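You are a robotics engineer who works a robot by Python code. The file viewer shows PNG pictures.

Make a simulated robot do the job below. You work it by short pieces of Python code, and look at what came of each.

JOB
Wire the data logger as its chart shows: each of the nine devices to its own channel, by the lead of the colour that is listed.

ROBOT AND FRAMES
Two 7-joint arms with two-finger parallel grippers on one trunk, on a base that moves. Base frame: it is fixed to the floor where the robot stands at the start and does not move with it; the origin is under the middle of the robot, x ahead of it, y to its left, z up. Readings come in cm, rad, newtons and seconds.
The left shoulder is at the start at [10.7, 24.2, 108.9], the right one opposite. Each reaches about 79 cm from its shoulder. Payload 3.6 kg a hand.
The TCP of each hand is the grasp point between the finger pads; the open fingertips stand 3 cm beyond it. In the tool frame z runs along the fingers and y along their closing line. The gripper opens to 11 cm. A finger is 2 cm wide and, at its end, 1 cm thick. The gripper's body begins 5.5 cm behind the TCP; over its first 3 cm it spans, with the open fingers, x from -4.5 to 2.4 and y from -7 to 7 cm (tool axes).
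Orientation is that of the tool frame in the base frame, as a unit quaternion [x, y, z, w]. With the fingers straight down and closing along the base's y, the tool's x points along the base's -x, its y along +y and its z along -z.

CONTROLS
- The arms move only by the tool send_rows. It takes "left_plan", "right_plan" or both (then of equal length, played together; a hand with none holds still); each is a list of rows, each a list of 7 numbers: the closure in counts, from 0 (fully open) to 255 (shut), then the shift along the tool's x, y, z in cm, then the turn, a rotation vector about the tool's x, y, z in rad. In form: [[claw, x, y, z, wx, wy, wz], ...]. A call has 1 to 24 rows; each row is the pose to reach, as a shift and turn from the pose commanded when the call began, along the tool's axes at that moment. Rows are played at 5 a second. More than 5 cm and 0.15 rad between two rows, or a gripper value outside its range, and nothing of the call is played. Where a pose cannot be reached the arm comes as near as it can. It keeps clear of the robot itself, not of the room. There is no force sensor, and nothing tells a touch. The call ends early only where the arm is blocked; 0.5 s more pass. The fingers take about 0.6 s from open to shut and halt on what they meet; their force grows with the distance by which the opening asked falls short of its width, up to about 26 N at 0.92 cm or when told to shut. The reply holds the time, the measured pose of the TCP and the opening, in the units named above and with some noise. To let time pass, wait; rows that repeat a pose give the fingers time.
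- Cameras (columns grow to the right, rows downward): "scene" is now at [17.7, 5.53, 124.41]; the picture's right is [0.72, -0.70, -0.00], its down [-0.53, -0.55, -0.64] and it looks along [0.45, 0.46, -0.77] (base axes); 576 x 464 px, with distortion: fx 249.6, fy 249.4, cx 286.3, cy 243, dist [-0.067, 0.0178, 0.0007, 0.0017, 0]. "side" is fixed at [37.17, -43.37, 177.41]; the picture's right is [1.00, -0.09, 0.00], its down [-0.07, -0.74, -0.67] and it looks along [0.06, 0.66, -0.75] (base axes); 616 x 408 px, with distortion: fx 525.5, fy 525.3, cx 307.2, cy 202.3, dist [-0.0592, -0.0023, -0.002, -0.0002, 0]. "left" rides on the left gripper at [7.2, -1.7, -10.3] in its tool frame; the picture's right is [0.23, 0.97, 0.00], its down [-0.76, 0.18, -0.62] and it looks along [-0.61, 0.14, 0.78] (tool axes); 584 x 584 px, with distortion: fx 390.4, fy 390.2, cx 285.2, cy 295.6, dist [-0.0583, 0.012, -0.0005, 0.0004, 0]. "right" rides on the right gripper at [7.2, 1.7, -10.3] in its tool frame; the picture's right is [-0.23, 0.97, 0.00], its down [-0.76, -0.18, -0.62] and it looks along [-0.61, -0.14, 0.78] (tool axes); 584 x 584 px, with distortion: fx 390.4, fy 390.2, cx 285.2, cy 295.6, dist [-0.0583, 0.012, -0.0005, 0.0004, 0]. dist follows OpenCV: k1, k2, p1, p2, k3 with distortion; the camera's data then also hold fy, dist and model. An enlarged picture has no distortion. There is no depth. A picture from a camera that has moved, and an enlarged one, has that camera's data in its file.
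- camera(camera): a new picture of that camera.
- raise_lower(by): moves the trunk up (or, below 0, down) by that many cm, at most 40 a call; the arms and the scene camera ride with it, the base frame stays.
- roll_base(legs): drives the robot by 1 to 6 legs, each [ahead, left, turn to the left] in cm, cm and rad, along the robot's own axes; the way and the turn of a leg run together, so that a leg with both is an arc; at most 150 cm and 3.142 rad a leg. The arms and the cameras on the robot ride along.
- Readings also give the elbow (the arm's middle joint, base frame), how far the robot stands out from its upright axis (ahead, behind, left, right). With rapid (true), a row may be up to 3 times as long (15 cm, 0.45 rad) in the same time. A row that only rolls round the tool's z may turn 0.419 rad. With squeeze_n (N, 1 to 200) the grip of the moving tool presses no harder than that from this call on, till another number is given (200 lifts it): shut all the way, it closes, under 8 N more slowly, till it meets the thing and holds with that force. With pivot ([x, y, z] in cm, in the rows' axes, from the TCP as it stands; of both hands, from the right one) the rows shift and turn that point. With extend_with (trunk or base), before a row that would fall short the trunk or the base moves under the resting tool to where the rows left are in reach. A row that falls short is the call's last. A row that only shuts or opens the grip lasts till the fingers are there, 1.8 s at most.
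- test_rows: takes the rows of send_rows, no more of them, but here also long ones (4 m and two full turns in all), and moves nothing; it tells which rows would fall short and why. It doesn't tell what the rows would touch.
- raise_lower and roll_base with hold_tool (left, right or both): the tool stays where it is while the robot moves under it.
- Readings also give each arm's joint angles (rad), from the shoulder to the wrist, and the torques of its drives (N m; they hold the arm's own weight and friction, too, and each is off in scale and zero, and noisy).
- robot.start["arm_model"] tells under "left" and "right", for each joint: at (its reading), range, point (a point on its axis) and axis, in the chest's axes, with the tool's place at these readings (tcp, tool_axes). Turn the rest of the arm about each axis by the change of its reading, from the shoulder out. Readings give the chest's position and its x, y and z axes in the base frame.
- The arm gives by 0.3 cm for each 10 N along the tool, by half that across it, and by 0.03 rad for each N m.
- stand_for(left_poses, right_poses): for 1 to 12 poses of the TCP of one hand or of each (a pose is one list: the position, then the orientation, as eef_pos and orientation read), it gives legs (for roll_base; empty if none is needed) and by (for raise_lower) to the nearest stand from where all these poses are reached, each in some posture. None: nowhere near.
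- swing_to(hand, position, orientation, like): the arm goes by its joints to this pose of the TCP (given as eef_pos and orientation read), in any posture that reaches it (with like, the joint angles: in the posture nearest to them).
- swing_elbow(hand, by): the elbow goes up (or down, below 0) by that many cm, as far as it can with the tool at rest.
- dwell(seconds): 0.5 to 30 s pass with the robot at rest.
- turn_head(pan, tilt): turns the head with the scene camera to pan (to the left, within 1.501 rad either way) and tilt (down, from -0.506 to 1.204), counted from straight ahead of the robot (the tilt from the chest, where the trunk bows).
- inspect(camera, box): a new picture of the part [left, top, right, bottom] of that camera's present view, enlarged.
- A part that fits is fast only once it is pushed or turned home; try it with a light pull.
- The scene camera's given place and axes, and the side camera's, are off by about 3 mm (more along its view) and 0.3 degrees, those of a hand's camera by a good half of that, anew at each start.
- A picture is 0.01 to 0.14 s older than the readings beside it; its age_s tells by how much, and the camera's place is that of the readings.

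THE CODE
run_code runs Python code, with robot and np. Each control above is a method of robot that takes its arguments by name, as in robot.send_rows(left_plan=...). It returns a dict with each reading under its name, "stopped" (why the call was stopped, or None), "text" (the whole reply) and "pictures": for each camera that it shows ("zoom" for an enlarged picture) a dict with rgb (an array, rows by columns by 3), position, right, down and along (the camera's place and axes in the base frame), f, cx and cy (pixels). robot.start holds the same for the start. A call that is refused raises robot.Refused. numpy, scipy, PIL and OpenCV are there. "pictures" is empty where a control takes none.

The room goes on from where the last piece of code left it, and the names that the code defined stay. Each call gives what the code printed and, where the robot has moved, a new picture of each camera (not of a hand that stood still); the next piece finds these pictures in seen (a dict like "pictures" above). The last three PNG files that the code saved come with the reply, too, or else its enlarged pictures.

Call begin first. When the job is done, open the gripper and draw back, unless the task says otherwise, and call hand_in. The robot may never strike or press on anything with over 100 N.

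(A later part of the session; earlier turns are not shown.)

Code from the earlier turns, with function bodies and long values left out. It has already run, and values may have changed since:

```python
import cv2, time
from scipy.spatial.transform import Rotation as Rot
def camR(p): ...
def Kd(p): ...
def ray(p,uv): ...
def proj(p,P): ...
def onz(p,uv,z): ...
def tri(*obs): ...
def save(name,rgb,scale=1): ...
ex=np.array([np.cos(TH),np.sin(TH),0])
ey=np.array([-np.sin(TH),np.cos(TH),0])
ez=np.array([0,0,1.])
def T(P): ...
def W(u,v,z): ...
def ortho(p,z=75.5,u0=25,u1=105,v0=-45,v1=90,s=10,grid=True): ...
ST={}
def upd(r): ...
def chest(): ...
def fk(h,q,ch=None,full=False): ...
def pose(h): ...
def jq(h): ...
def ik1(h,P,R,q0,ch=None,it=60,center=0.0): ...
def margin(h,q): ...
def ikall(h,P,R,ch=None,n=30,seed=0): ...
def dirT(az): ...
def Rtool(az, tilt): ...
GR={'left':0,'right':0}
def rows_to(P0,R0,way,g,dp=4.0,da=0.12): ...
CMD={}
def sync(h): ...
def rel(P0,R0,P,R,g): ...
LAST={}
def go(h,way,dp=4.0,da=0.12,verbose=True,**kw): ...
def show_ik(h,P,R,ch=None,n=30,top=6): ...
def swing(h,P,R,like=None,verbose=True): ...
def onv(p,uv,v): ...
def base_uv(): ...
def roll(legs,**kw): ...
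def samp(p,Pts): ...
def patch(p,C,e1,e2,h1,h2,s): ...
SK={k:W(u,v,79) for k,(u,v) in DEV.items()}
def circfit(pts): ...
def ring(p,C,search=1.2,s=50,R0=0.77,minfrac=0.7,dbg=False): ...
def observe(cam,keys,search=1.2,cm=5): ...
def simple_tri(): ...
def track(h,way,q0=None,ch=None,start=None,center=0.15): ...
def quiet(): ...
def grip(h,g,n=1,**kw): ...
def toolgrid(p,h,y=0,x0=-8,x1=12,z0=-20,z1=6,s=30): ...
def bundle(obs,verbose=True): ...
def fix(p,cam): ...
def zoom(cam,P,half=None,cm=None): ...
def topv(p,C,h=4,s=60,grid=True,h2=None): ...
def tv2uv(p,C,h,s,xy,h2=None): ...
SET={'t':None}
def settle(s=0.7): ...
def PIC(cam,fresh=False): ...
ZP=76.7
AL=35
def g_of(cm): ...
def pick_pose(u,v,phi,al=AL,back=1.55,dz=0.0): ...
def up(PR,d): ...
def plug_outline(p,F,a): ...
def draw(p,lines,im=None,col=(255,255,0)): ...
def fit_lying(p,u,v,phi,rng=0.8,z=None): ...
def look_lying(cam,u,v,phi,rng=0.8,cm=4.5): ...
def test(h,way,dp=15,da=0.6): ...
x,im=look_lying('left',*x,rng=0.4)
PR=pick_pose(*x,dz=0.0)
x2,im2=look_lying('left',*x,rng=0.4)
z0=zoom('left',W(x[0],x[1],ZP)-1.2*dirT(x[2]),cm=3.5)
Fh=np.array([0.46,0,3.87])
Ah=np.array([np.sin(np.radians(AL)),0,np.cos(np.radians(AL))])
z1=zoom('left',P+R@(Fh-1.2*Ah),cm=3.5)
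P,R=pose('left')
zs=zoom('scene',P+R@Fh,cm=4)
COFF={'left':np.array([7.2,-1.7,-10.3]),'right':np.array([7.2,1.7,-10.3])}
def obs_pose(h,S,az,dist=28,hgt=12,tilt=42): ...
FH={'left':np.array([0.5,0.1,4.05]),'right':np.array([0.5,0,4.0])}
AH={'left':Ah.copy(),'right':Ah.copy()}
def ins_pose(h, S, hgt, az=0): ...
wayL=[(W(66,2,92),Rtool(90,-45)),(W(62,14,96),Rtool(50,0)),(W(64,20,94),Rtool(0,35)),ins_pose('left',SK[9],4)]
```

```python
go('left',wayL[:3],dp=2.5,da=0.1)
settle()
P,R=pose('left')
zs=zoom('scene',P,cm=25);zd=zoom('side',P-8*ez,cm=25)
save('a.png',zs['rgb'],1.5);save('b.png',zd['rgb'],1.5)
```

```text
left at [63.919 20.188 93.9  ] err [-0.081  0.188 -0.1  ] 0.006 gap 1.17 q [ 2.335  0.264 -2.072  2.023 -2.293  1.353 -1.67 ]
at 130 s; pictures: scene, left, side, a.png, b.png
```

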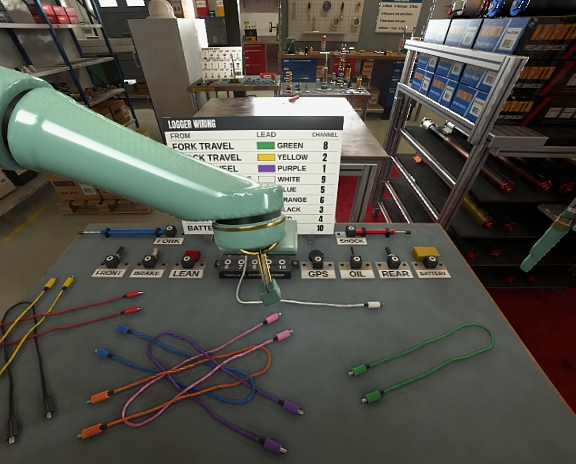

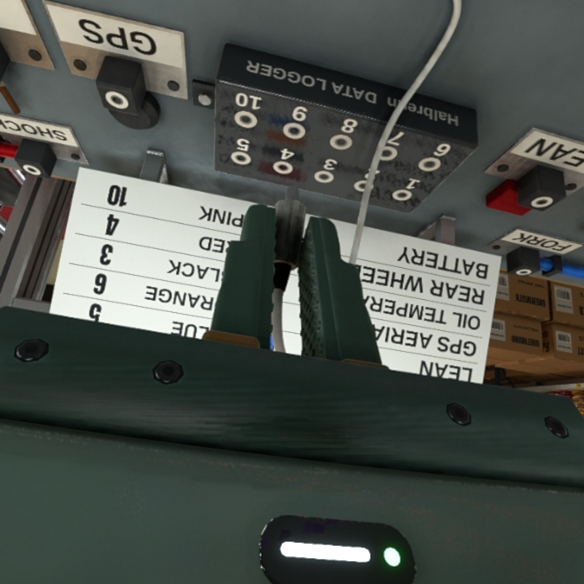

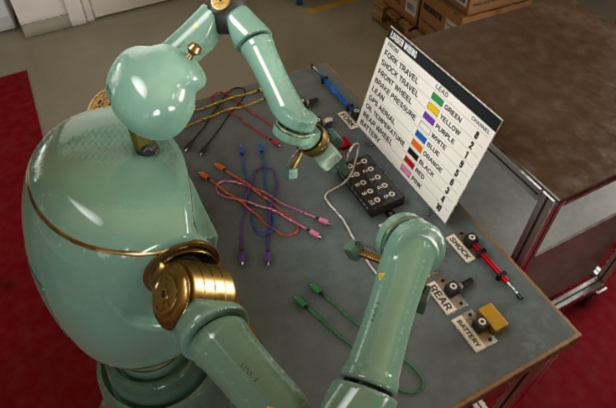

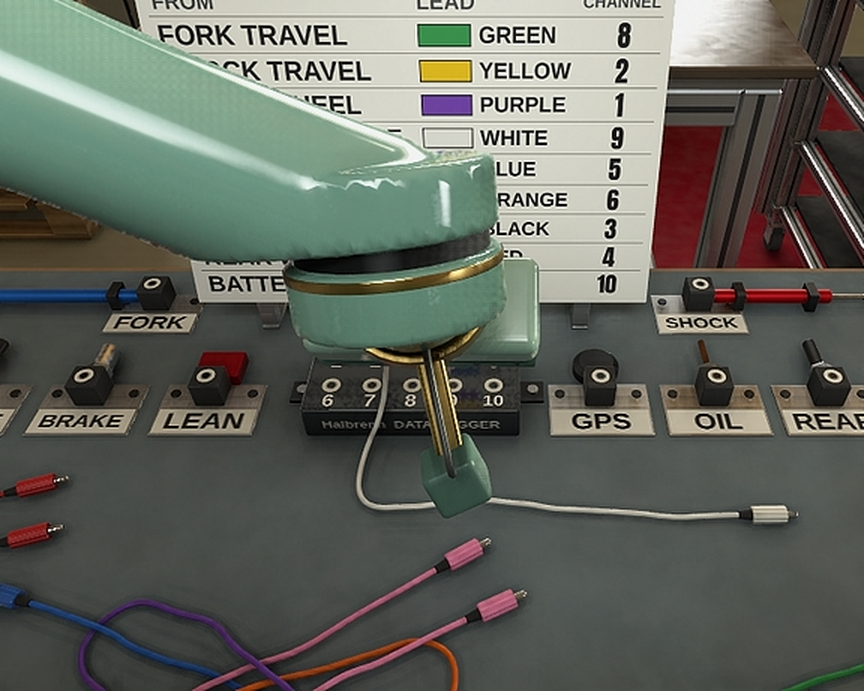

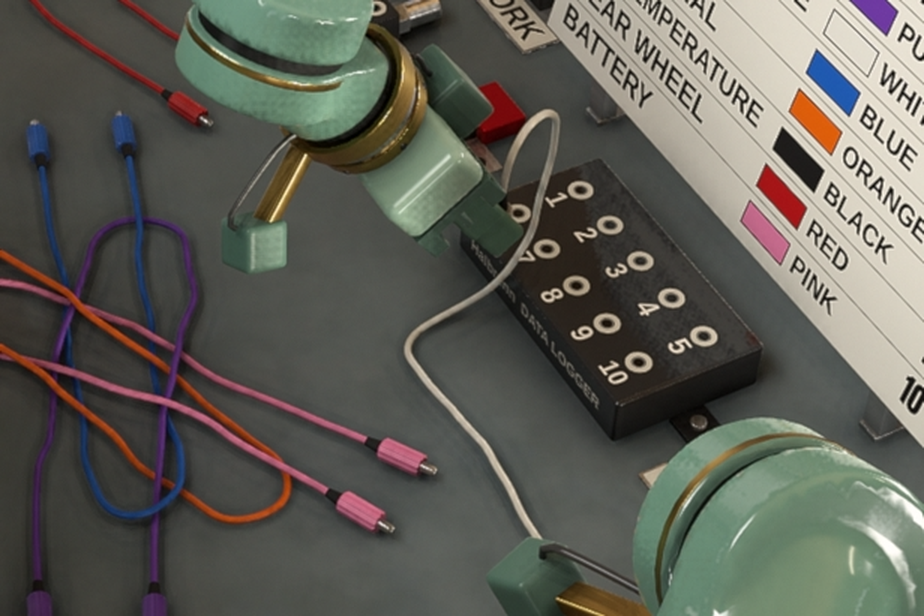

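```python
Po,Ro=obs_pose('right',SK[9],90)
Pi=W(58,-18,105);Ri=Rtool(90,10)
q,e=ik1('right',Pi,Ri,[1.581,0.514,-1.301,1.121,-1.607,1.46,1.623],center=0.2);print(q,e)
def jpath(h,q1,q0=None,n=8):
    q0=jq(h) if q0 is None else q0
    for t in np.linspace(0,1,n):
        P,R,pts,ax=fk(h,q0+(q1-q0)*t,full=True);print('  ',T(P).round(0),'cam',T(P+R@COFF[h]).round(0),'elbow',T(pts[3]).round(0))
jpath('right',q)
swing('right',Pi,Ri,q)
print(track('right',[(Po,Ro)]))
go('right',(Po,Ro))
go('left',[ins_pose('left',SK[9],8),ins_pose('left',SK[9],3)],dp=2)
def views(h,o,S,hg,cm=3.2):
    zs=[zoom(c,np.array(S)+ez*(hg+1)/2,cm=cm) for c in(h,o)]
    return zs
za,zb=views('left','right',SK[9],3,cm=4)
save('a.png',np.hstack([za['rgb'][::-1,::-1],zb['rgb'][::-1,::-1]]))
```

```text
[ 2.259  1.193 -1.613  1.834 -1.954  2.204  1.505] 1.3067506607935151e-14
   [ 50. -22. 102.] cam [ 47. -16. 112.] elbow [ 28. -39. 113.]
   [ 51. -22. 103.] cam [ 52. -15. 113.] elbow [ 29. -39. 113.]
   [ 52. -22. 103.] cam [ 57. -16. 114.] elbow [ 30. -38. 114.]
   [ 53. -21. 104.] cam [ 60. -19. 114.] elbow [ 31. -38. 114.]
   [ 55. -20. 104.] cam [ 62. -22. 114.] elbow [ 32. -38. 114.]
   [ 56. -20. 104.] cam [ 61. -26. 114.] elbow [ 33. -37. 114.]
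   [ 57. -19. 105.] cam [ 59. -27. 114.] elbow [ 34. -37. 114.]
   [ 58. -18. 105.] cam [ 56. -27. 114.] elbow [ 35. -36. 114.]
right at [ 57.971 -18.041 104.9  ] err [-0.029 -0.041 -0.1  ] 0.004 q [ 2.182  1.197 -1.543  1.84  -1.988  2.218  1.499] t 134.1
(array([ 1.62 ,  0.514, -1.397,  1.103, -1.51 ,  1.407,  1.612]), 0.7, np.float64(103.6), np.float64(0.0))
right at [75.75   4.815 88.84 ] err [0.038 0.02  0.207] 0.004 gap 10.99 q [ 1.592  0.517 -1.332  1.122 -1.58   1.44   1.627]
left at [72.11  20.574 85.9  ] err [ 0.011  0.121 -0.174] 0.004 gap 1.17 q [ 2.101  0.211 -2.161  1.686 -2.363  1.168 -1.745]
at 139 s; pictures: scene, right, left, side, a.png
```

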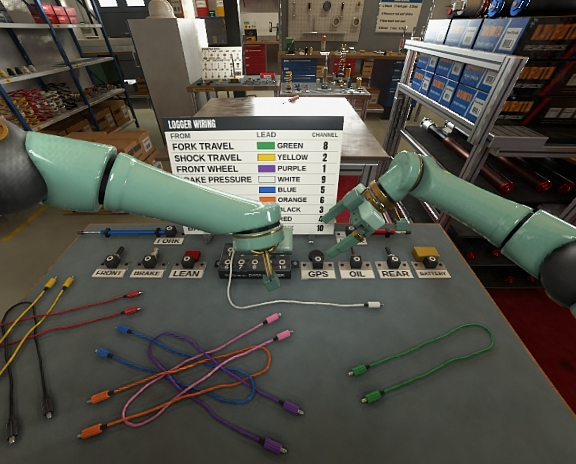

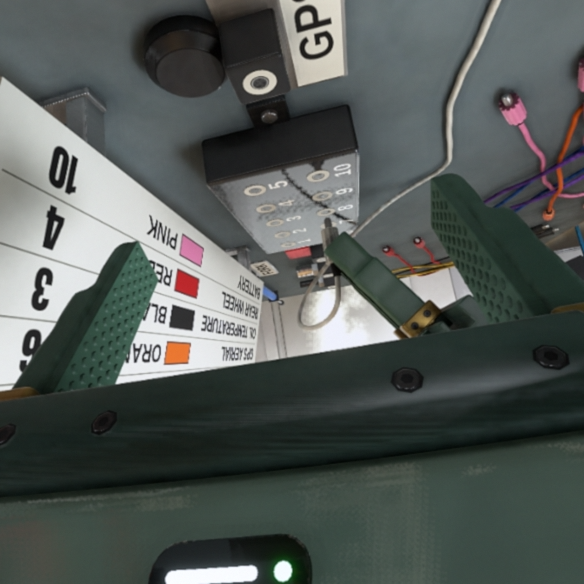

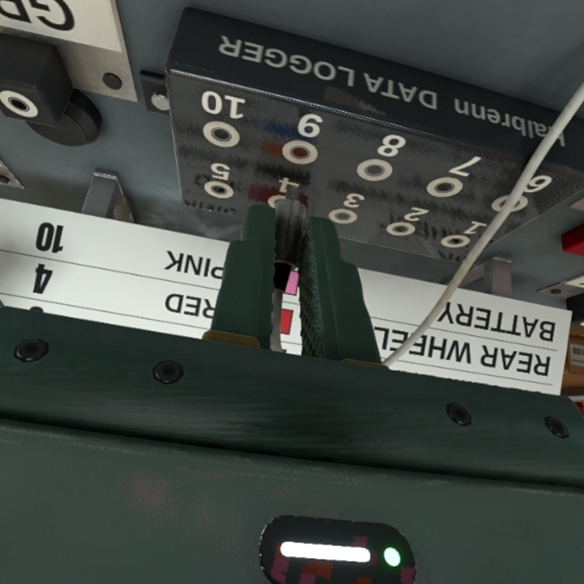

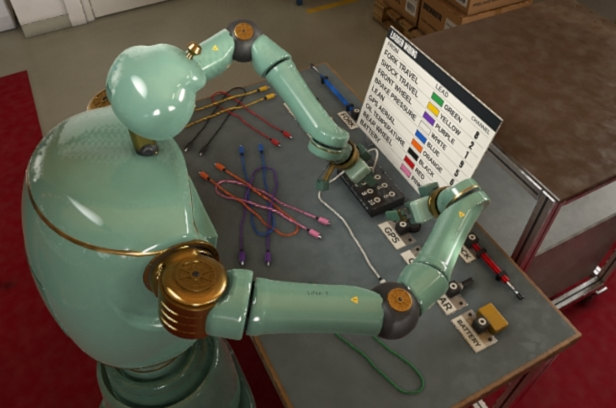

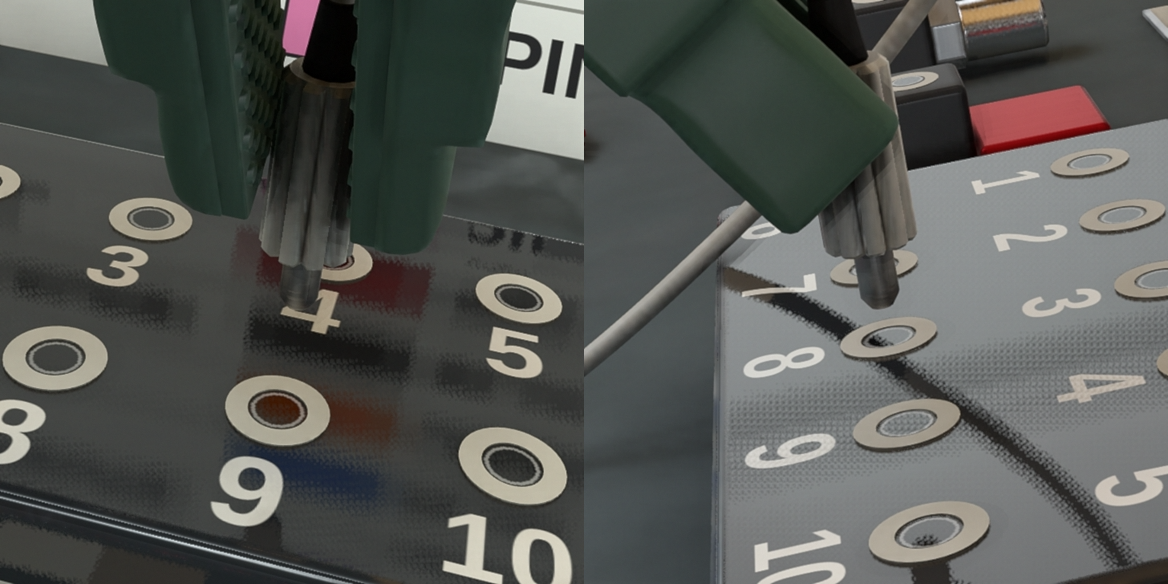

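```python
from scipy.optimize import minimize
def prep(p,sg=1.0):
    if '_img' not in p: p['_img']=np.sqrt(cv2.GaussianBlur(p['rgb'].astype(np.float32),(0,0),sg)+4)
    return p['_img']
def pj(p,P):
    Q=(P-p['position'])@np.array([p['right'],p['down'],p['along']]).T
    return np.c_[p['f']*Q[:,0]/Q[:,2]+p['cx'],p['f']*Q[:,1]/Q[:,2]+p['cy']]
def col(p,P):
    U=pj(p,P).astype(np.float32)
    return cv2.remap(prep(p),U[None,:,0].copy(),U[None,:,1].copy(),cv2.INTER_LINEAR,borderMode=cv2.BORDER_REPLICATE)[0]
def edge(p,pts,nr,d):
    D=col(p,pts+d*nr)-col(p,pts-d*nr);m=D.mean(1,keepdims=True)
    return np.sqrt(np.sqrt((m[:,0]**2)+4*((D-m)**2).sum(1)))
def nm(f,x,st):
    x=np.array(x,float);r_=minimize(f,x,method='Nelder-Mead',options=dict(initial_simplex=[x]+[x+np.eye(len(x))[i]*st[i] for i in range(len(x))],xatol=.003,fatol=1e-4));return r_.x,r_.fun
def ring2(p,C,rng=0.6):
    t=np.linspace(0,2*np.pi,48,endpoint=False);N=np.outer(np.cos(t),ex)+np.outer(np.sin(t),ey)
    d0=C-p['position'];d0[2]=0;d0/=np.linalg.norm(d0);e0=np.cross(ez,d0)
    def f(x,d):
        c=C+x[0]*d0+x[1]*e0;k=x[2]
        D=col(p,c+(0.77*k-d)*N)-col(p,c+(0.77*k+d)*N);s=D[:,0]+1.0*(D[:,0]-D[:,2])
        return -(np.sign(s)*np.sqrt(np.abs(s))).mean()
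    b=min((f((i,j,1),.1),i,j) for i in np.arange(-1.6*rng,1.6*rng+.01,.1) for j in np.arange(-rng,rng+.01,.1))
    x=[b[1],b[2],1]
    for d in(.1,.04): x,v=nm(lambda y:f(y,d),x,[.05,.05,.02])
    return C+x[0]*d0+x[1]*e0,x[2],-v
def anchor(p,S,rng=0.6):
    c,k,v=ring2(p,np.array(S,float),rng);p=dict(p);p['position']=p['position']+(S-c);p['anch']=(T(S-c).round(2),round(k,3),round(v,2));return p
def pin_sil(p,F,a):
    n=np.cross(a,F-p['position']);n/=np.linalg.norm(n);b=np.cross(a,n);tow=np.sign(b@(p['position']-F))*b;pts=[];nr=[]
    v=(F-p['position']);v/=np.linalg.norm(v);ap=a-v*(a@v);ap/=np.linalg.norm(ap)
    for sg in(1,-1):
        for s in np.linspace(.42,.75,6): pts.append(F+s*a+sg*.27*n);nr.append(sg*n)
        for s in np.linspace(-.35,-.03,5): pts.append(F+s*a+sg*.69*n);nr.append(sg*n)
    for t in np.linspace(-1.2,1.2,7): m=np.sin(t)*n+np.cos(t)*ap;pts.append(F+.76*a+.26*m);nr.append(m)
    for t in np.linspace(-1.1,1.1,11): pts.append(F+.67*(np.sin(t)*n+np.cos(t)*tow));nr.append(ap)
    return np.array(pts),np.array(nr)
def fit_pin(ps,F0,a,rng=0.5):
    def f(F,d): return -sum(edge(p,*pin_sil(p,F,a),d).mean() for p in ps)
    g=np.arange(-rng,rng+.01,.125)
    sil=[pin_sil(p,F0,a) for p in ps]
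    cand=sorted((-sum(edge(p,s[0]+W(i,j,k),s[1],.07).mean() for p,s in zip(ps,sil)),i,j,k) for i in g for j in g for k in g)[:4]
    out=[]
    for c in cand:
        x=F0+W(*c[1:])
        for d in(.06,.03): x,v=nm(lambda y:f(y,d),x,[.04]*3)
        out.append((v,tuple(x)))
    return np.array(min(out)[1]),-min(out)[0]/len(ps)
def elev(p,S,F=None,a=None,s=90,hw=2.2,z0=-1.0,z1=5.0):
    d=S-p['position'];d[2]=0;d/=np.linalg.norm(d);e=np.cross(d,ez)
    C=S+ez*(z0+z1)/2;im=patch(p,C,e,-ez,hw,(z1-z0)/2,s)
    def to(P):
        P=np.atleast_2d(P);v=P-p['position'];X=p['position']+v*(((S-p['position'])@d)/(v@d))[:,None]
        return np.c_[((X-S)@e+hw)*s,(z1-(X[:,2]-S[2]))*s]
    def pl(P,c): cv2.polylines(im,[(to(P)*16).round().astype(np.int32)],False,c,1,cv2.LINE_AA,4)
    t=np.linspace(0,2*np.pi,40);cir=np.outer(np.cos(t),ex)+np.outer(np.sin(t),ey)
    for k in range(0,40,4): pl(S+.77*cir[k:k+3],(0,255,255))
    for zz in np.arange(z0,z1,.25): pl(np.array([S+zz*ez,S+(zz+.1)*ez]),(255,0,0))
    for zz in range(0,int(z1)+1): pl(np.array([S+zz*ez-hw*e,S+zz*ez-(hw-.3)*e]),(255,0,0))
    if F is not None:
        for q in pin_sil(p,F,a)[0]: cv2.circle(im,tuple((to(q)[0]*16).round().astype(int)),20,(255,255,0),-1,cv2.LINE_AA,4)
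        n=np.cross(a,F-p['position']);n/=np.linalg.norm(n)
        for sg in(1,-1):
            for ss in np.linspace(-2.6,-.6,6): cv2.circle(im,tuple((to(F+ss*a+sg*.69*n)[0]*16).round().astype(int)),20,(0,255,0),-1,cv2.LINE_AA,4)
    return im
def measure(h,cams,key,rng=0.5,name='a.png',arng=0.6,F0=None):
    settle();S=SK[key];P,R=pose(h);Fn=P+R@FH[h];a=R@AH[h]
    ps=[anchor(zoom(c,(S+Fn)/2+0.7*ez,cm=3.6+max(0,Fn[2]-S[2]-2)/2),S,arng) for c in cams]
    if F0 is None: F0=Fn+(W(*ps[0]['anch'][0]) if cams[0]==h else 0)
    F,v=fit_pin(ps,F0,a,rng);d=T(F-S)
    print('offset',d.round(2),'score',round(v,2),'model',T(Fn-S).round(2),'anch',[p['anch'] for p in ps])
    LAST['ps']=ps;LAST['F']=F
    if name: save(name,np.hstack([elev(p,S,F,a,z1=max(4.5,round(d[2]+3))) for p in ps]))
    return d
t=time.time();d=measure('left',['left','right'],9);print(time.time()-t)
```

```text
offset [-0.03 -0.07  2.77] score 1.33 model [0.02 0.08 2.8 ] anch [(array([0.03, 0.03, 0.  ]), np.float64(0.998), np.float64(2.28)), (array([-0.09, -0.06,  0.  ]), np.float64(1.0), np.float64(1.92))]
5.817879915237427
at 139 s; pictures: a.png
```

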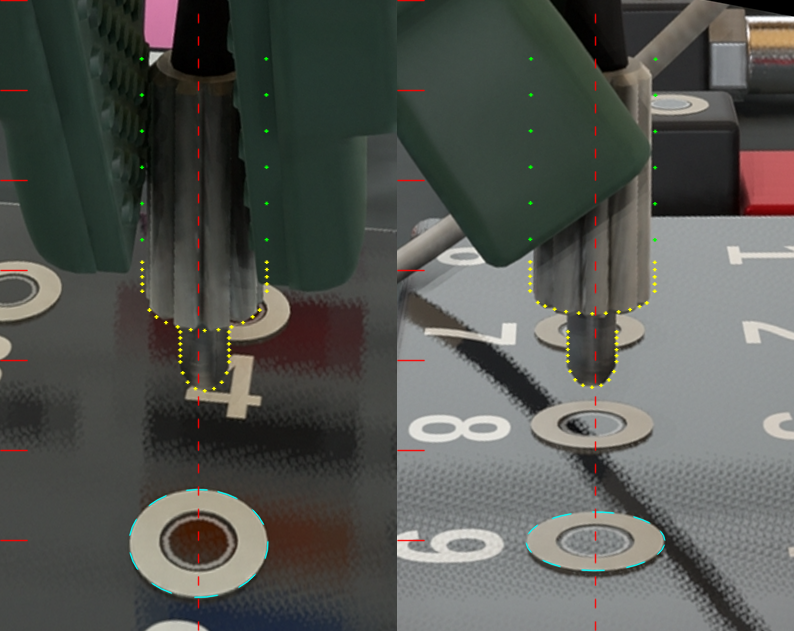

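```python
def shift(h,du,dv,dz,dp=0.6,verbose=False,**kw):
    P,R=CMD[h];return go(h,(P+W(du,dv,dz),R),dp=dp,verbose=verbose,**kw)
shift('left',-d[0],-d[1],1.3-d[2])
d=measure('left',['left','right'],9,rng=0.3)
print(ST['left_joint torques'])
```

```text
offset [-0.02 -0.04  1.42] score 1.16 model [ 0.1  -0.03  1.46] anch [(array([-0.18, -0.06,  0.  ]), np.float64(1.011), np.float64(2.1)), (array([-0.09, -0.04,  0.  ]), np.float64(0.992), np.float64(1.42))]
[15.66, 0.68, 6.7, -2.4, -0.39, 0.1, -0.13]
at 141 s; pictures: scene, left, side, a.png
```

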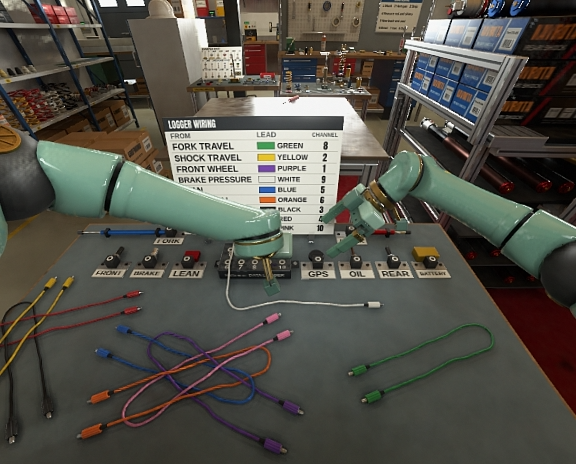

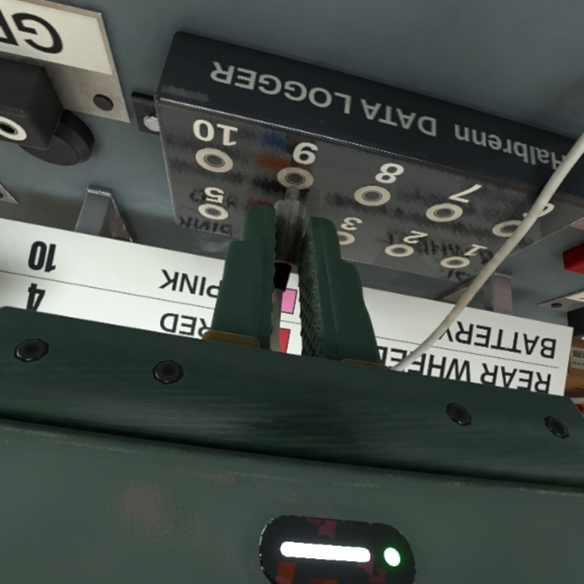

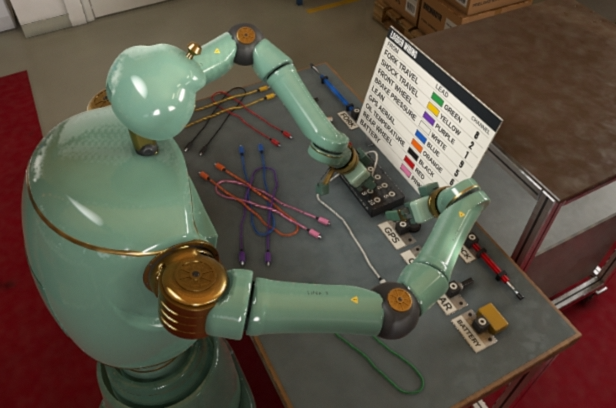

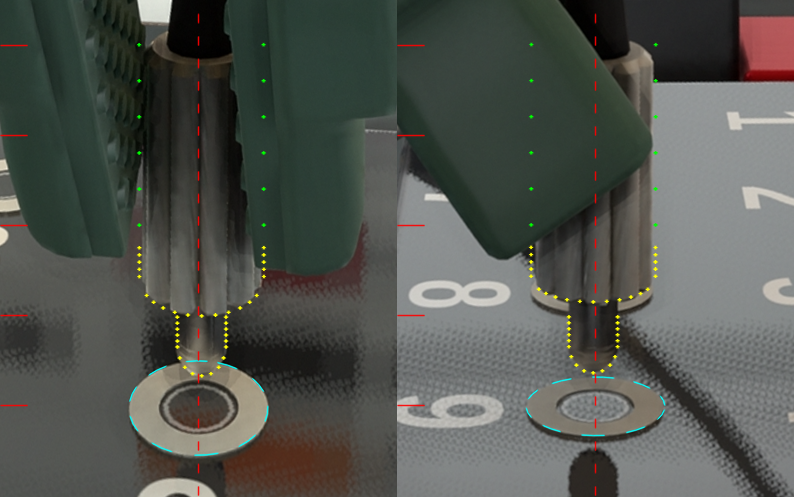

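```python
def tq(h,n=3):
    a=[]
    for i in range(n):
        upd(robot.dwell(seconds=0.5));a.append(ST[h+'_joint torques'])
    SET['t']=ST['time'];return np.mean(a,0)
def force(h,dt):
    p,R,pts,ax=fk(h,jq(h),full=True);tip=p+R@FH[h]
    J=np.cross(ax,(tip-pts)/100)
    return T(np.linalg.lstsq(J,dt,rcond=None)[0])
def side_view(o,key,z1=4.0):
    S=SK[key];p=zoom(o,S+1.2*ez,cm=3.6);p['position']=p['position']+W(*ANCH[o]);return elev(p,S,z1=z1,z0=-0.8,hw=1.6)
ANCH={'right':LAST['ps'][1]['anch'][0]}
t0=tq('left');ims=[]
for dz in(0.5-d[2],-0.3,-0.2,-0.15):
    shift('left',0,0,dz,dp=0.3);t1=tq('left');print('force on env',force('left',t1-t0).round(1),'err',T(pose('left')[0]-CMD['left'][0]).round(2),ST['left_finger_gap'])
    ims.append(side_view('right',9))
save('a.png',np.hstack(ims))
```

```text
force on env [-1.1  0.3 -4.3] err [-0.05  0.18  0.04] 1.17
force on env [ 0.7 -0.2 -6.7] err [-0.01  0.05  0.23] 1.17
force on env [ 1.3 -0.5 -9.2] err [-0.07  0.1   0.32] 1.17
force on env [ 0.6 -0.2 -7.9] err [-0.15  0.06  0.25] 1.17
at 151 s; pictures: scene, left, side, a.png
```

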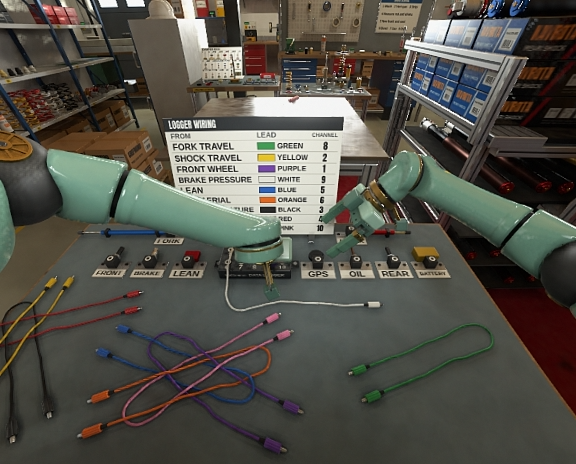

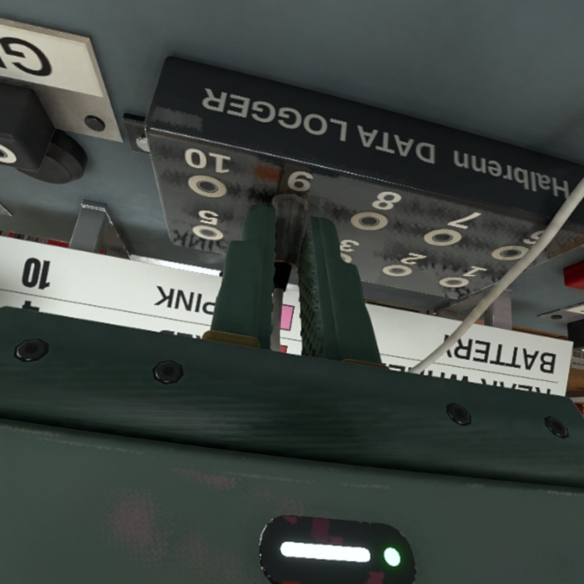

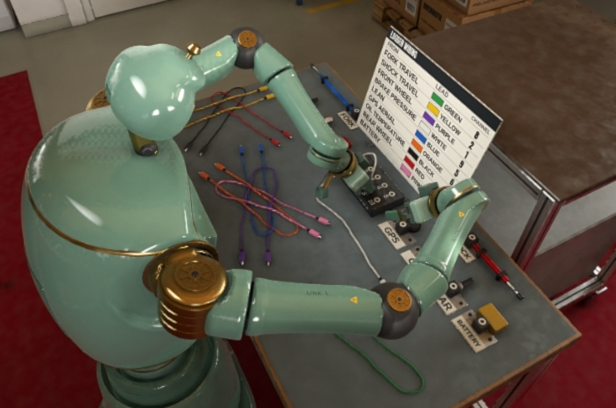

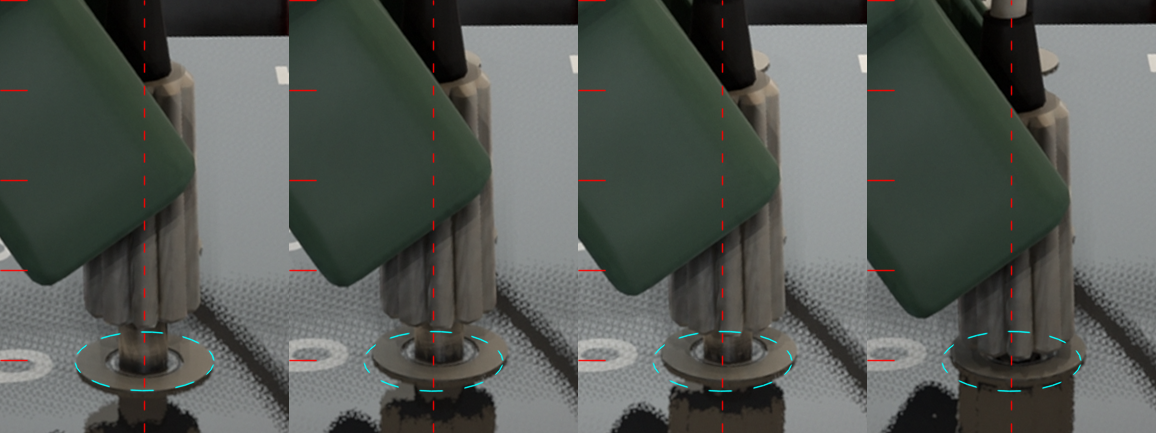

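```python
ims=[]
for dz in(-0.15,-0.15):
    shift('left',0,0,dz,dp=0.3);t1=tq('left');print('force on env',force('left',t1-t0).round(1),'err',T(pose('left')[0]-CMD['left'][0]).round(2),ST['left_finger_gap'])
    ims.append(side_view('right',9))
save('a.png',np.hstack(ims),1.5)
```

```text
force on env [-1.2 -0.1 -8.4] err [-0.12  0.12  0.27] 1.17
force on env [-2.  -0.2 -9.6] err [-0.03  0.08  0.34] 1.17
at 155 s; pictures: scene, side, a.png
```

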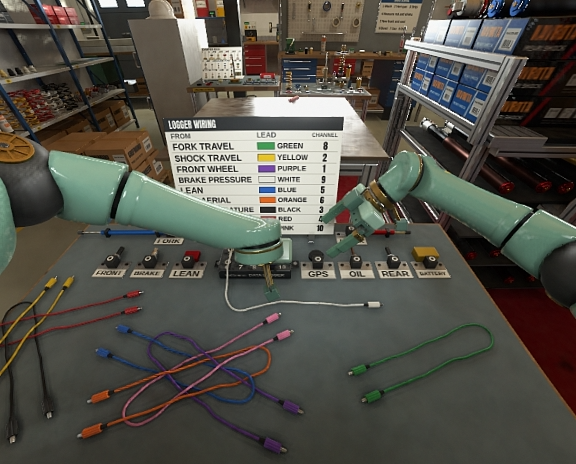

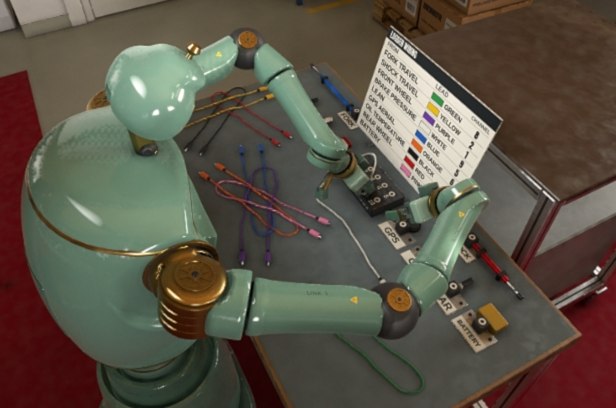

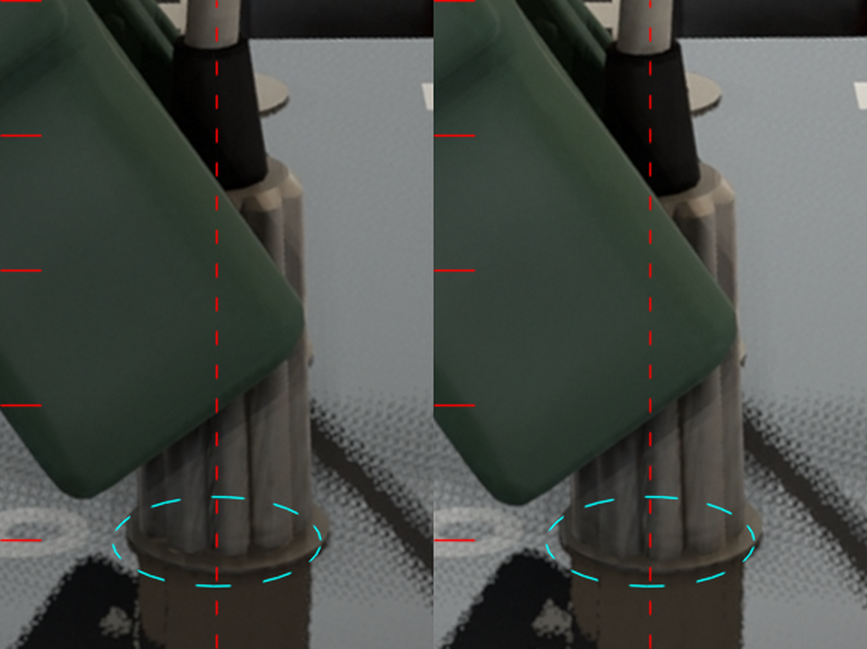

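```python
ims=[]
for dz in(-0.2,0.45,0.2):
    shift('left',0,0,dz,dp=0.3);t1=tq('left');print('force on env',force('left',t1-t0).round(1),'err',T(pose('left')[0]-CMD['left'][0]).round(2),'z',pose('left')[0][2],ST['left_finger_gap'])
    ims.append(side_view('right',9))
save('a.png',np.hstack(ims),1.3)
```

```text
force on env [  0.1  -0.7 -13. ] err [-0.03  0.08  0.54] z 83.08 1.17
force on env [-2.1  0.5 -5.1] err [-0.01  0.09  0.1 ] z 83.09 1.17
force on env [-2.8  0.2 -1.7] err [ 0.    0.09 -0.1 ] z 83.09 1.17
at 161 s; pictures: scene, side, a.png
```

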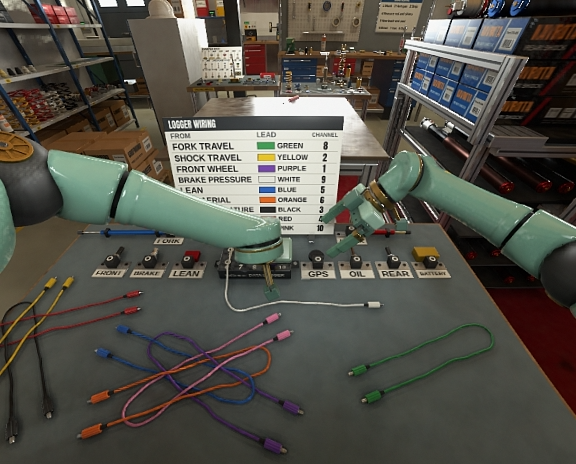

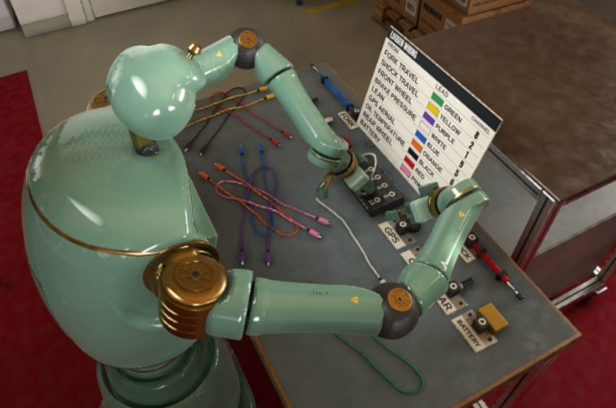

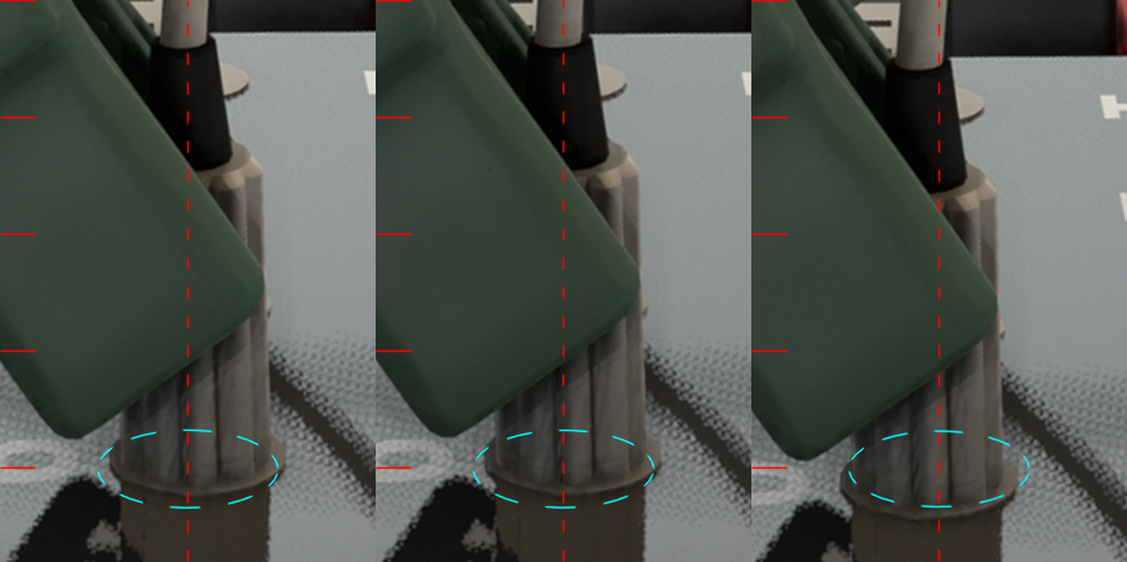

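```python
def release(h,az=0,op=2.3,back=((3,1.5),(7,7))):
    P,R=pose(h);Pc,Rc=CMD[h]
    go(h,(np.r_[Pc[:2],P[2]],Rc),verbose=False)
    grip(h,g_of(op),n=2)
    P,R=CMD[h]
    go(h,[(P-b*dirT(az)+z*ez,R) for b,z in back],dp=1.2)
release('left')
zb=zoom('right',SK[9]+3*ez,cm=9);za=zoom('left',SK[9]+2*ez,cm=9)
save('a.png',np.hstack([za['rgb'][::-1,::-1],zb['rgb'][::-1,::-1]]))
```

```text
left grip 201 gap 2.38
left at [65.032 20.749 89.99 ] err [-0.102  0.224 -0.1  ] 0.006 gap 2.38 q [ 2.251  0.255 -2.131  1.993 -2.389  1.312 -1.614]
at 165 s; pictures: scene, left, side, a.png
```

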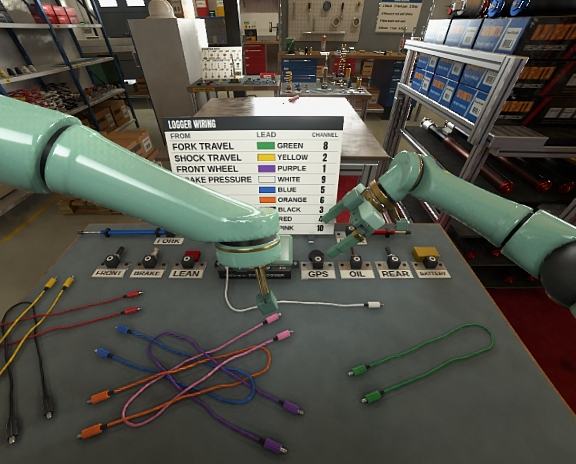

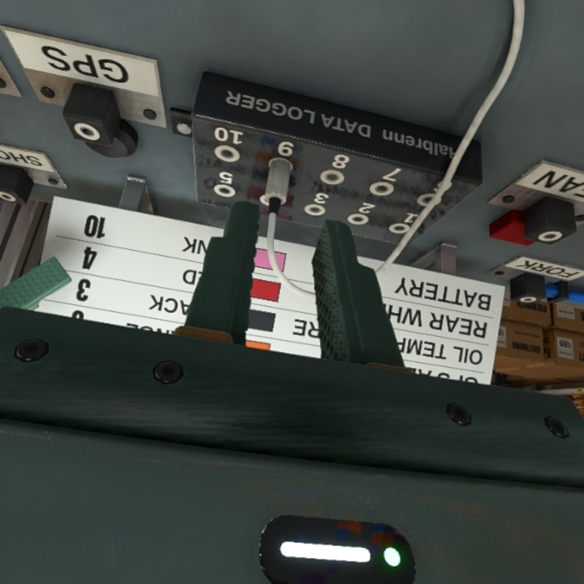

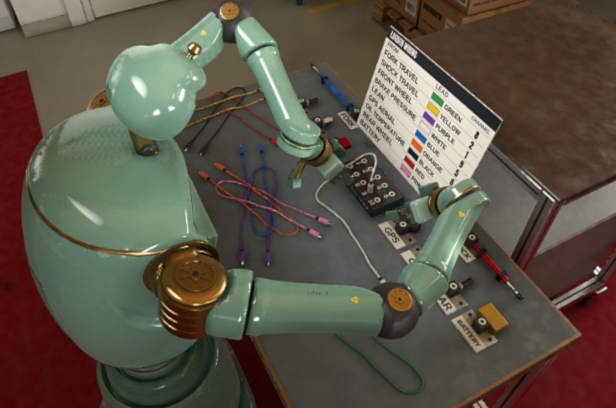

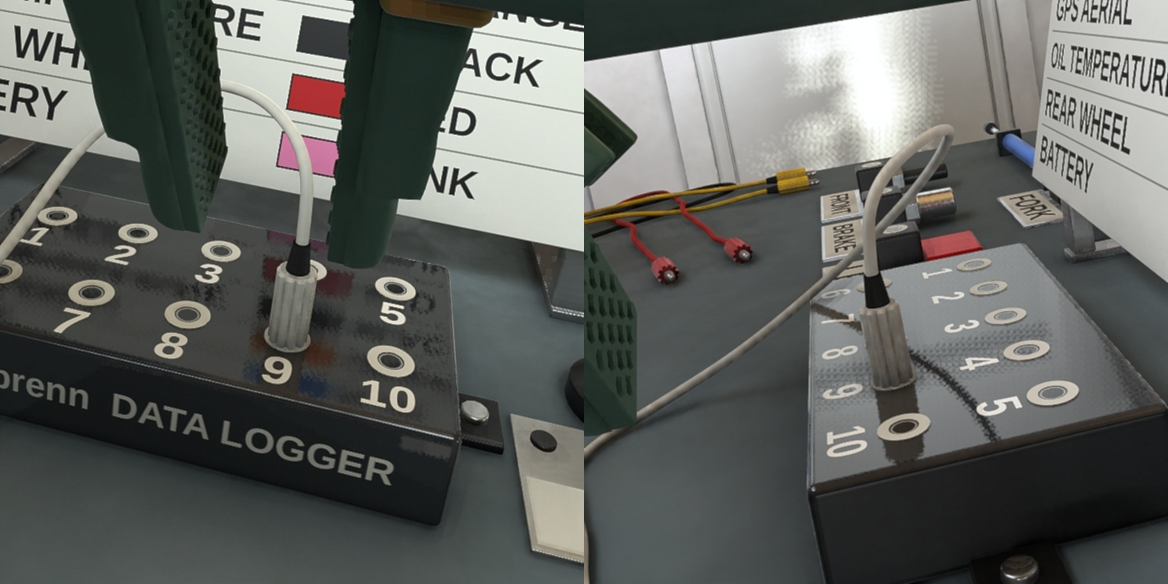

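```python
def chest_at(u=None,v=None):
    c,C=chest();(bu,bv),_=base_uv()
    return c+((u-bu) if u is not None else 0)*ex+((v-bv) if v is not None else 0)*ey,C
def pre_pick(h,x,via=(),op=3.4,al=AL,hh=10):
    PR=pick_pose(*x,al=al);way=list(via)+[up(PR,hh),up(PR,2.5)]
    t=track(h,way+[PR]);print('track',t)
    if t[3]>0.3: print('NOT MOVING');return None
    if GR[h]!=g_of(op): grip(h,g_of(op))
    if not go(h,way): return None
    x,im=look_lying(h,*x);save('a.png',im);return x
def do_pick(h,x,al=AL,back=1.55,lift=4,dz=0.0):
    PR=pick_pose(*x,al=al,back=back,dz=dz)
    go(h,up(PR,0.9),dp=1,verbose=False)
    x,im=look_lying(h,*x,rng=0.4)
    PR=pick_pose(*x,al=al,back=back,dz=dz)
    go(h,PR,dp=0.45)
    gap=grip(h,255,n=2)
    go(h,up(PR,lift),dp=1.0)
    a=np.radians(al);AH[h]=np.array([np.sin(a),0,np.cos(a)])
    FH[h]=np.array([-1,0,3.])+(back+0.17)*AH[h]+0.65*np.array([np.cos(a),0,-np.sin(a)])
    settle();P,R=pose(h);z1=zoom(h,P+R@(FH[h]-1.2*AH[h]),cm=3.5)
    save('a.png',np.hstack([im,draw(z1,plug_outline(z1,P+R@FH[h],R@AH[h]))]))
    return PR
def zerr(h): return round(pose(h)[0][2]-CMD[h][0][2],2)
def seat(h,o,key,d,over=0.75):
    ANCH[o]=[p for p in LAST['ps'] if p['cam']==o][0]['anch'][0]
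    settle();z0=pose(h)[0][2]-d[2];e0=zerr(h);zc=CMD[h][0][2]-d[2]
    def to(hh,du=0,dv=0):
        shift(h,du,dv,zc+hh-CMD[h][0][2],dp=0.25);settle(0.5);f=pose(h)[0][2]-z0
        print(' asked %.2f face at %.2f gap %.2f'%(hh,f,ST[h+'_finger_gap']));return f
    f=to(0.45,-d[0],-d[1]);ims=[side_view(o,key)]
    if f>0.85: print('pin did not enter');to(1.3);save('a.png',ims[0]);return False
    f1=to(-over+0.2);f2=to(-over);ims.append(side_view(o,key))
    ok=f2<0.25 and f1-f2<0.06
    if ok:
        f3=to(f2+e0+0.2);ims.append(side_view(o,key));ok=f3-f2<0.1
    save('a.png',np.hstack(ims));print('SEATED' if ok else 'NOT SURE');return ok
go('left',(W(62,22,98),Rtool(0,35)))
go('right',(W(64,-22,100),Rtool(70,30)))
x,im=look_lying('scene',63.4,-5.05,-90);save('b.png',im)
PR=pick_pose(*x)
way=[(W(60,12,96),Rtool(50,0)),up(PR,10),PR,up(PR,10),(W(52,14,96),Rtool(50,0)),(W(50,36,94),Rtool(0,35)),(W(60,50,92),Rtool(10,35)),ins_pose('left',SK['BRAKE'],0,10)]
print(track('left',way))
print(track('right',[obs_pose('right',SK['BRAKE'],75,28,15,40)]))
```

```text
left at [61.936 22.14  97.81 ] err [-0.064  0.14  -0.19 ] 0.006 gap 2.38 q [ 2.442  0.36  -2.025  2.131 -2.22   1.403 -1.724]
right at [ 63.875 -21.827  99.94 ] err [-0.125  0.173 -0.06 ] 0.006 gap 10.99 q [ 1.801  1.293 -1.295  1.637 -1.714  1.778  1.745]
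scene plug [ 63.33  -5.08 -89.6 ]
(array([ 1.801,  1.047, -1.866,  1.743, -2.518,  1.091, -2.278]), 0.02, np.float64(94.3), np.float64(18.39))
(array([ 1.687, -0.26 , -1.396,  0.736, -1.864,  1.121,  2.431]), 0.14, np.float64(103.3), np.float64(0.0))
at 169 s; pictures: scene, right, left, side, b.png
```

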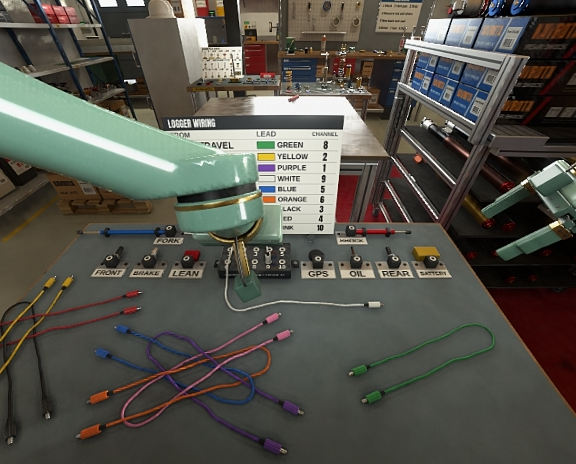

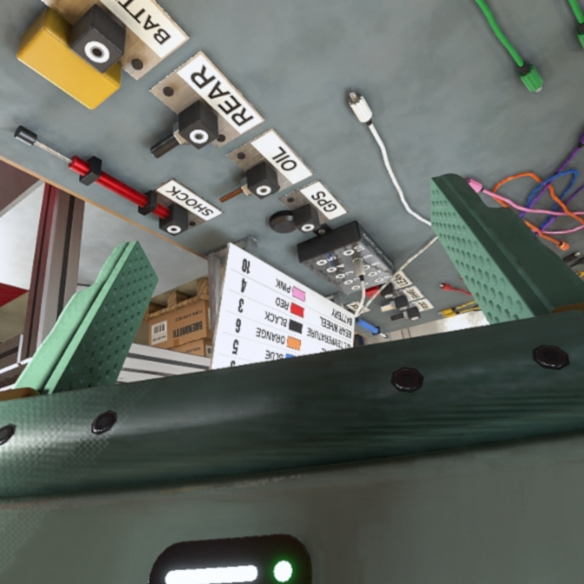

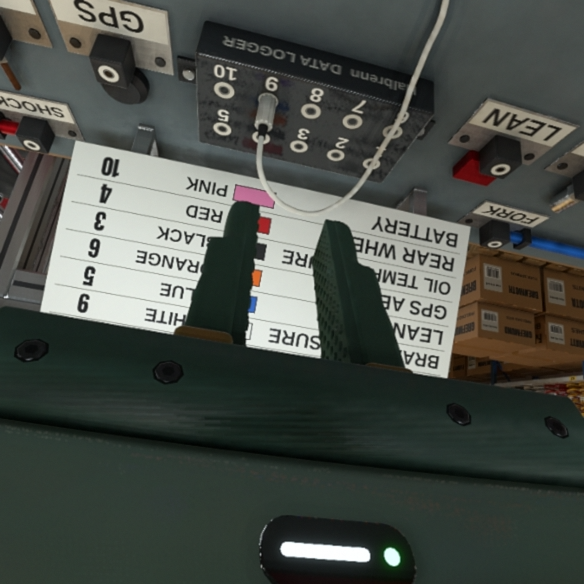

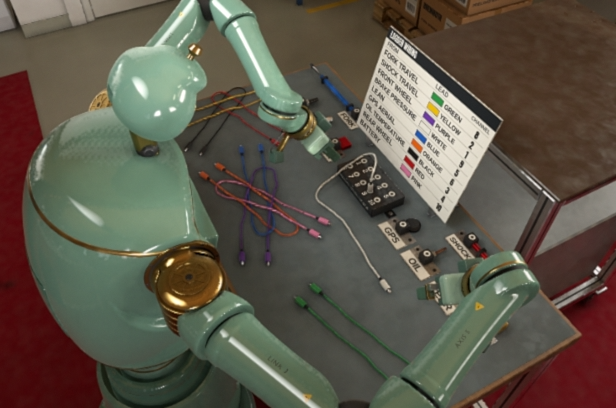

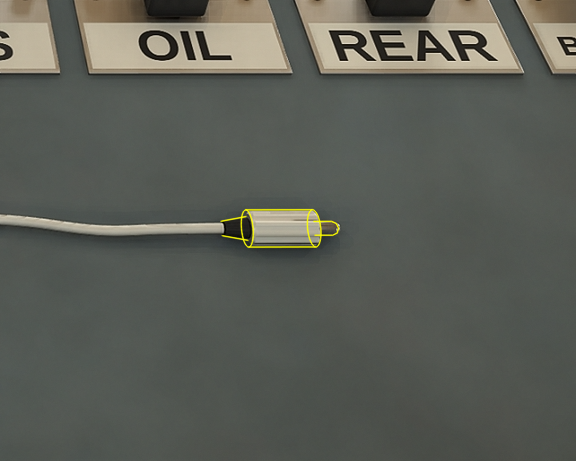

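```python
carry=[(W(58,6,90),Rtool(90,-30)),(W(54,22,92),Rtool(70,0)),(W(56,42,92),Rtool(45,10)),(W(66,52,92),Rtool(10,35)),ins_pose('left',SK['BRAKE'],3,10)]
print(track('left',[(W(60,12,96),Rtool(50,0)),up(PR,10),PR,up(PR,4)]+carry))
x=pre_pick('left',x,via=[(W(60,12,97),Rtool(50,0))])
if x is not None: PR=do_pick('left',x)
```

```text
(array([ 1.885,  1.062, -1.88 ,  1.772, -2.469,  1.143, -2.329]), 0.28, np.float64(94.3), np.float64(0.0))
track (array([ 1.359,  0.07 , -1.515,  1.248, -1.637,  0.689, -0.877]), 0.46, np.float64(94.3), np.float64(0.0))
left grip 175 gap 3.48
left at [63.176 -1.573 80.8  ] err [-0.126  0.078 -0.24 ] 0.005 gap 3.48 q [ 1.367  0.084 -1.47   1.295 -1.709  0.74  -0.826]
left plug [ 63.41  -5.   -89.66]
left plug [ 63.41  -5.04 -89.67]
left at [63.378 -1.523 78.43 ] err [-0.014  0.082 -0.11 ] 0.003 gap 3.48 q [ 1.323  0.072 -1.47   1.244 -1.688  0.723 -0.894]
left grip 255 gap 1.19
left at [63.313 -1.498 82.43 ] err [-0.079  0.108 -0.11 ] 0.001 gap 1.19 q [ 1.398  0.093 -1.466  1.325 -1.719  0.754 -0.787]
at 180 s; pictures: scene, left, side, a.png
```

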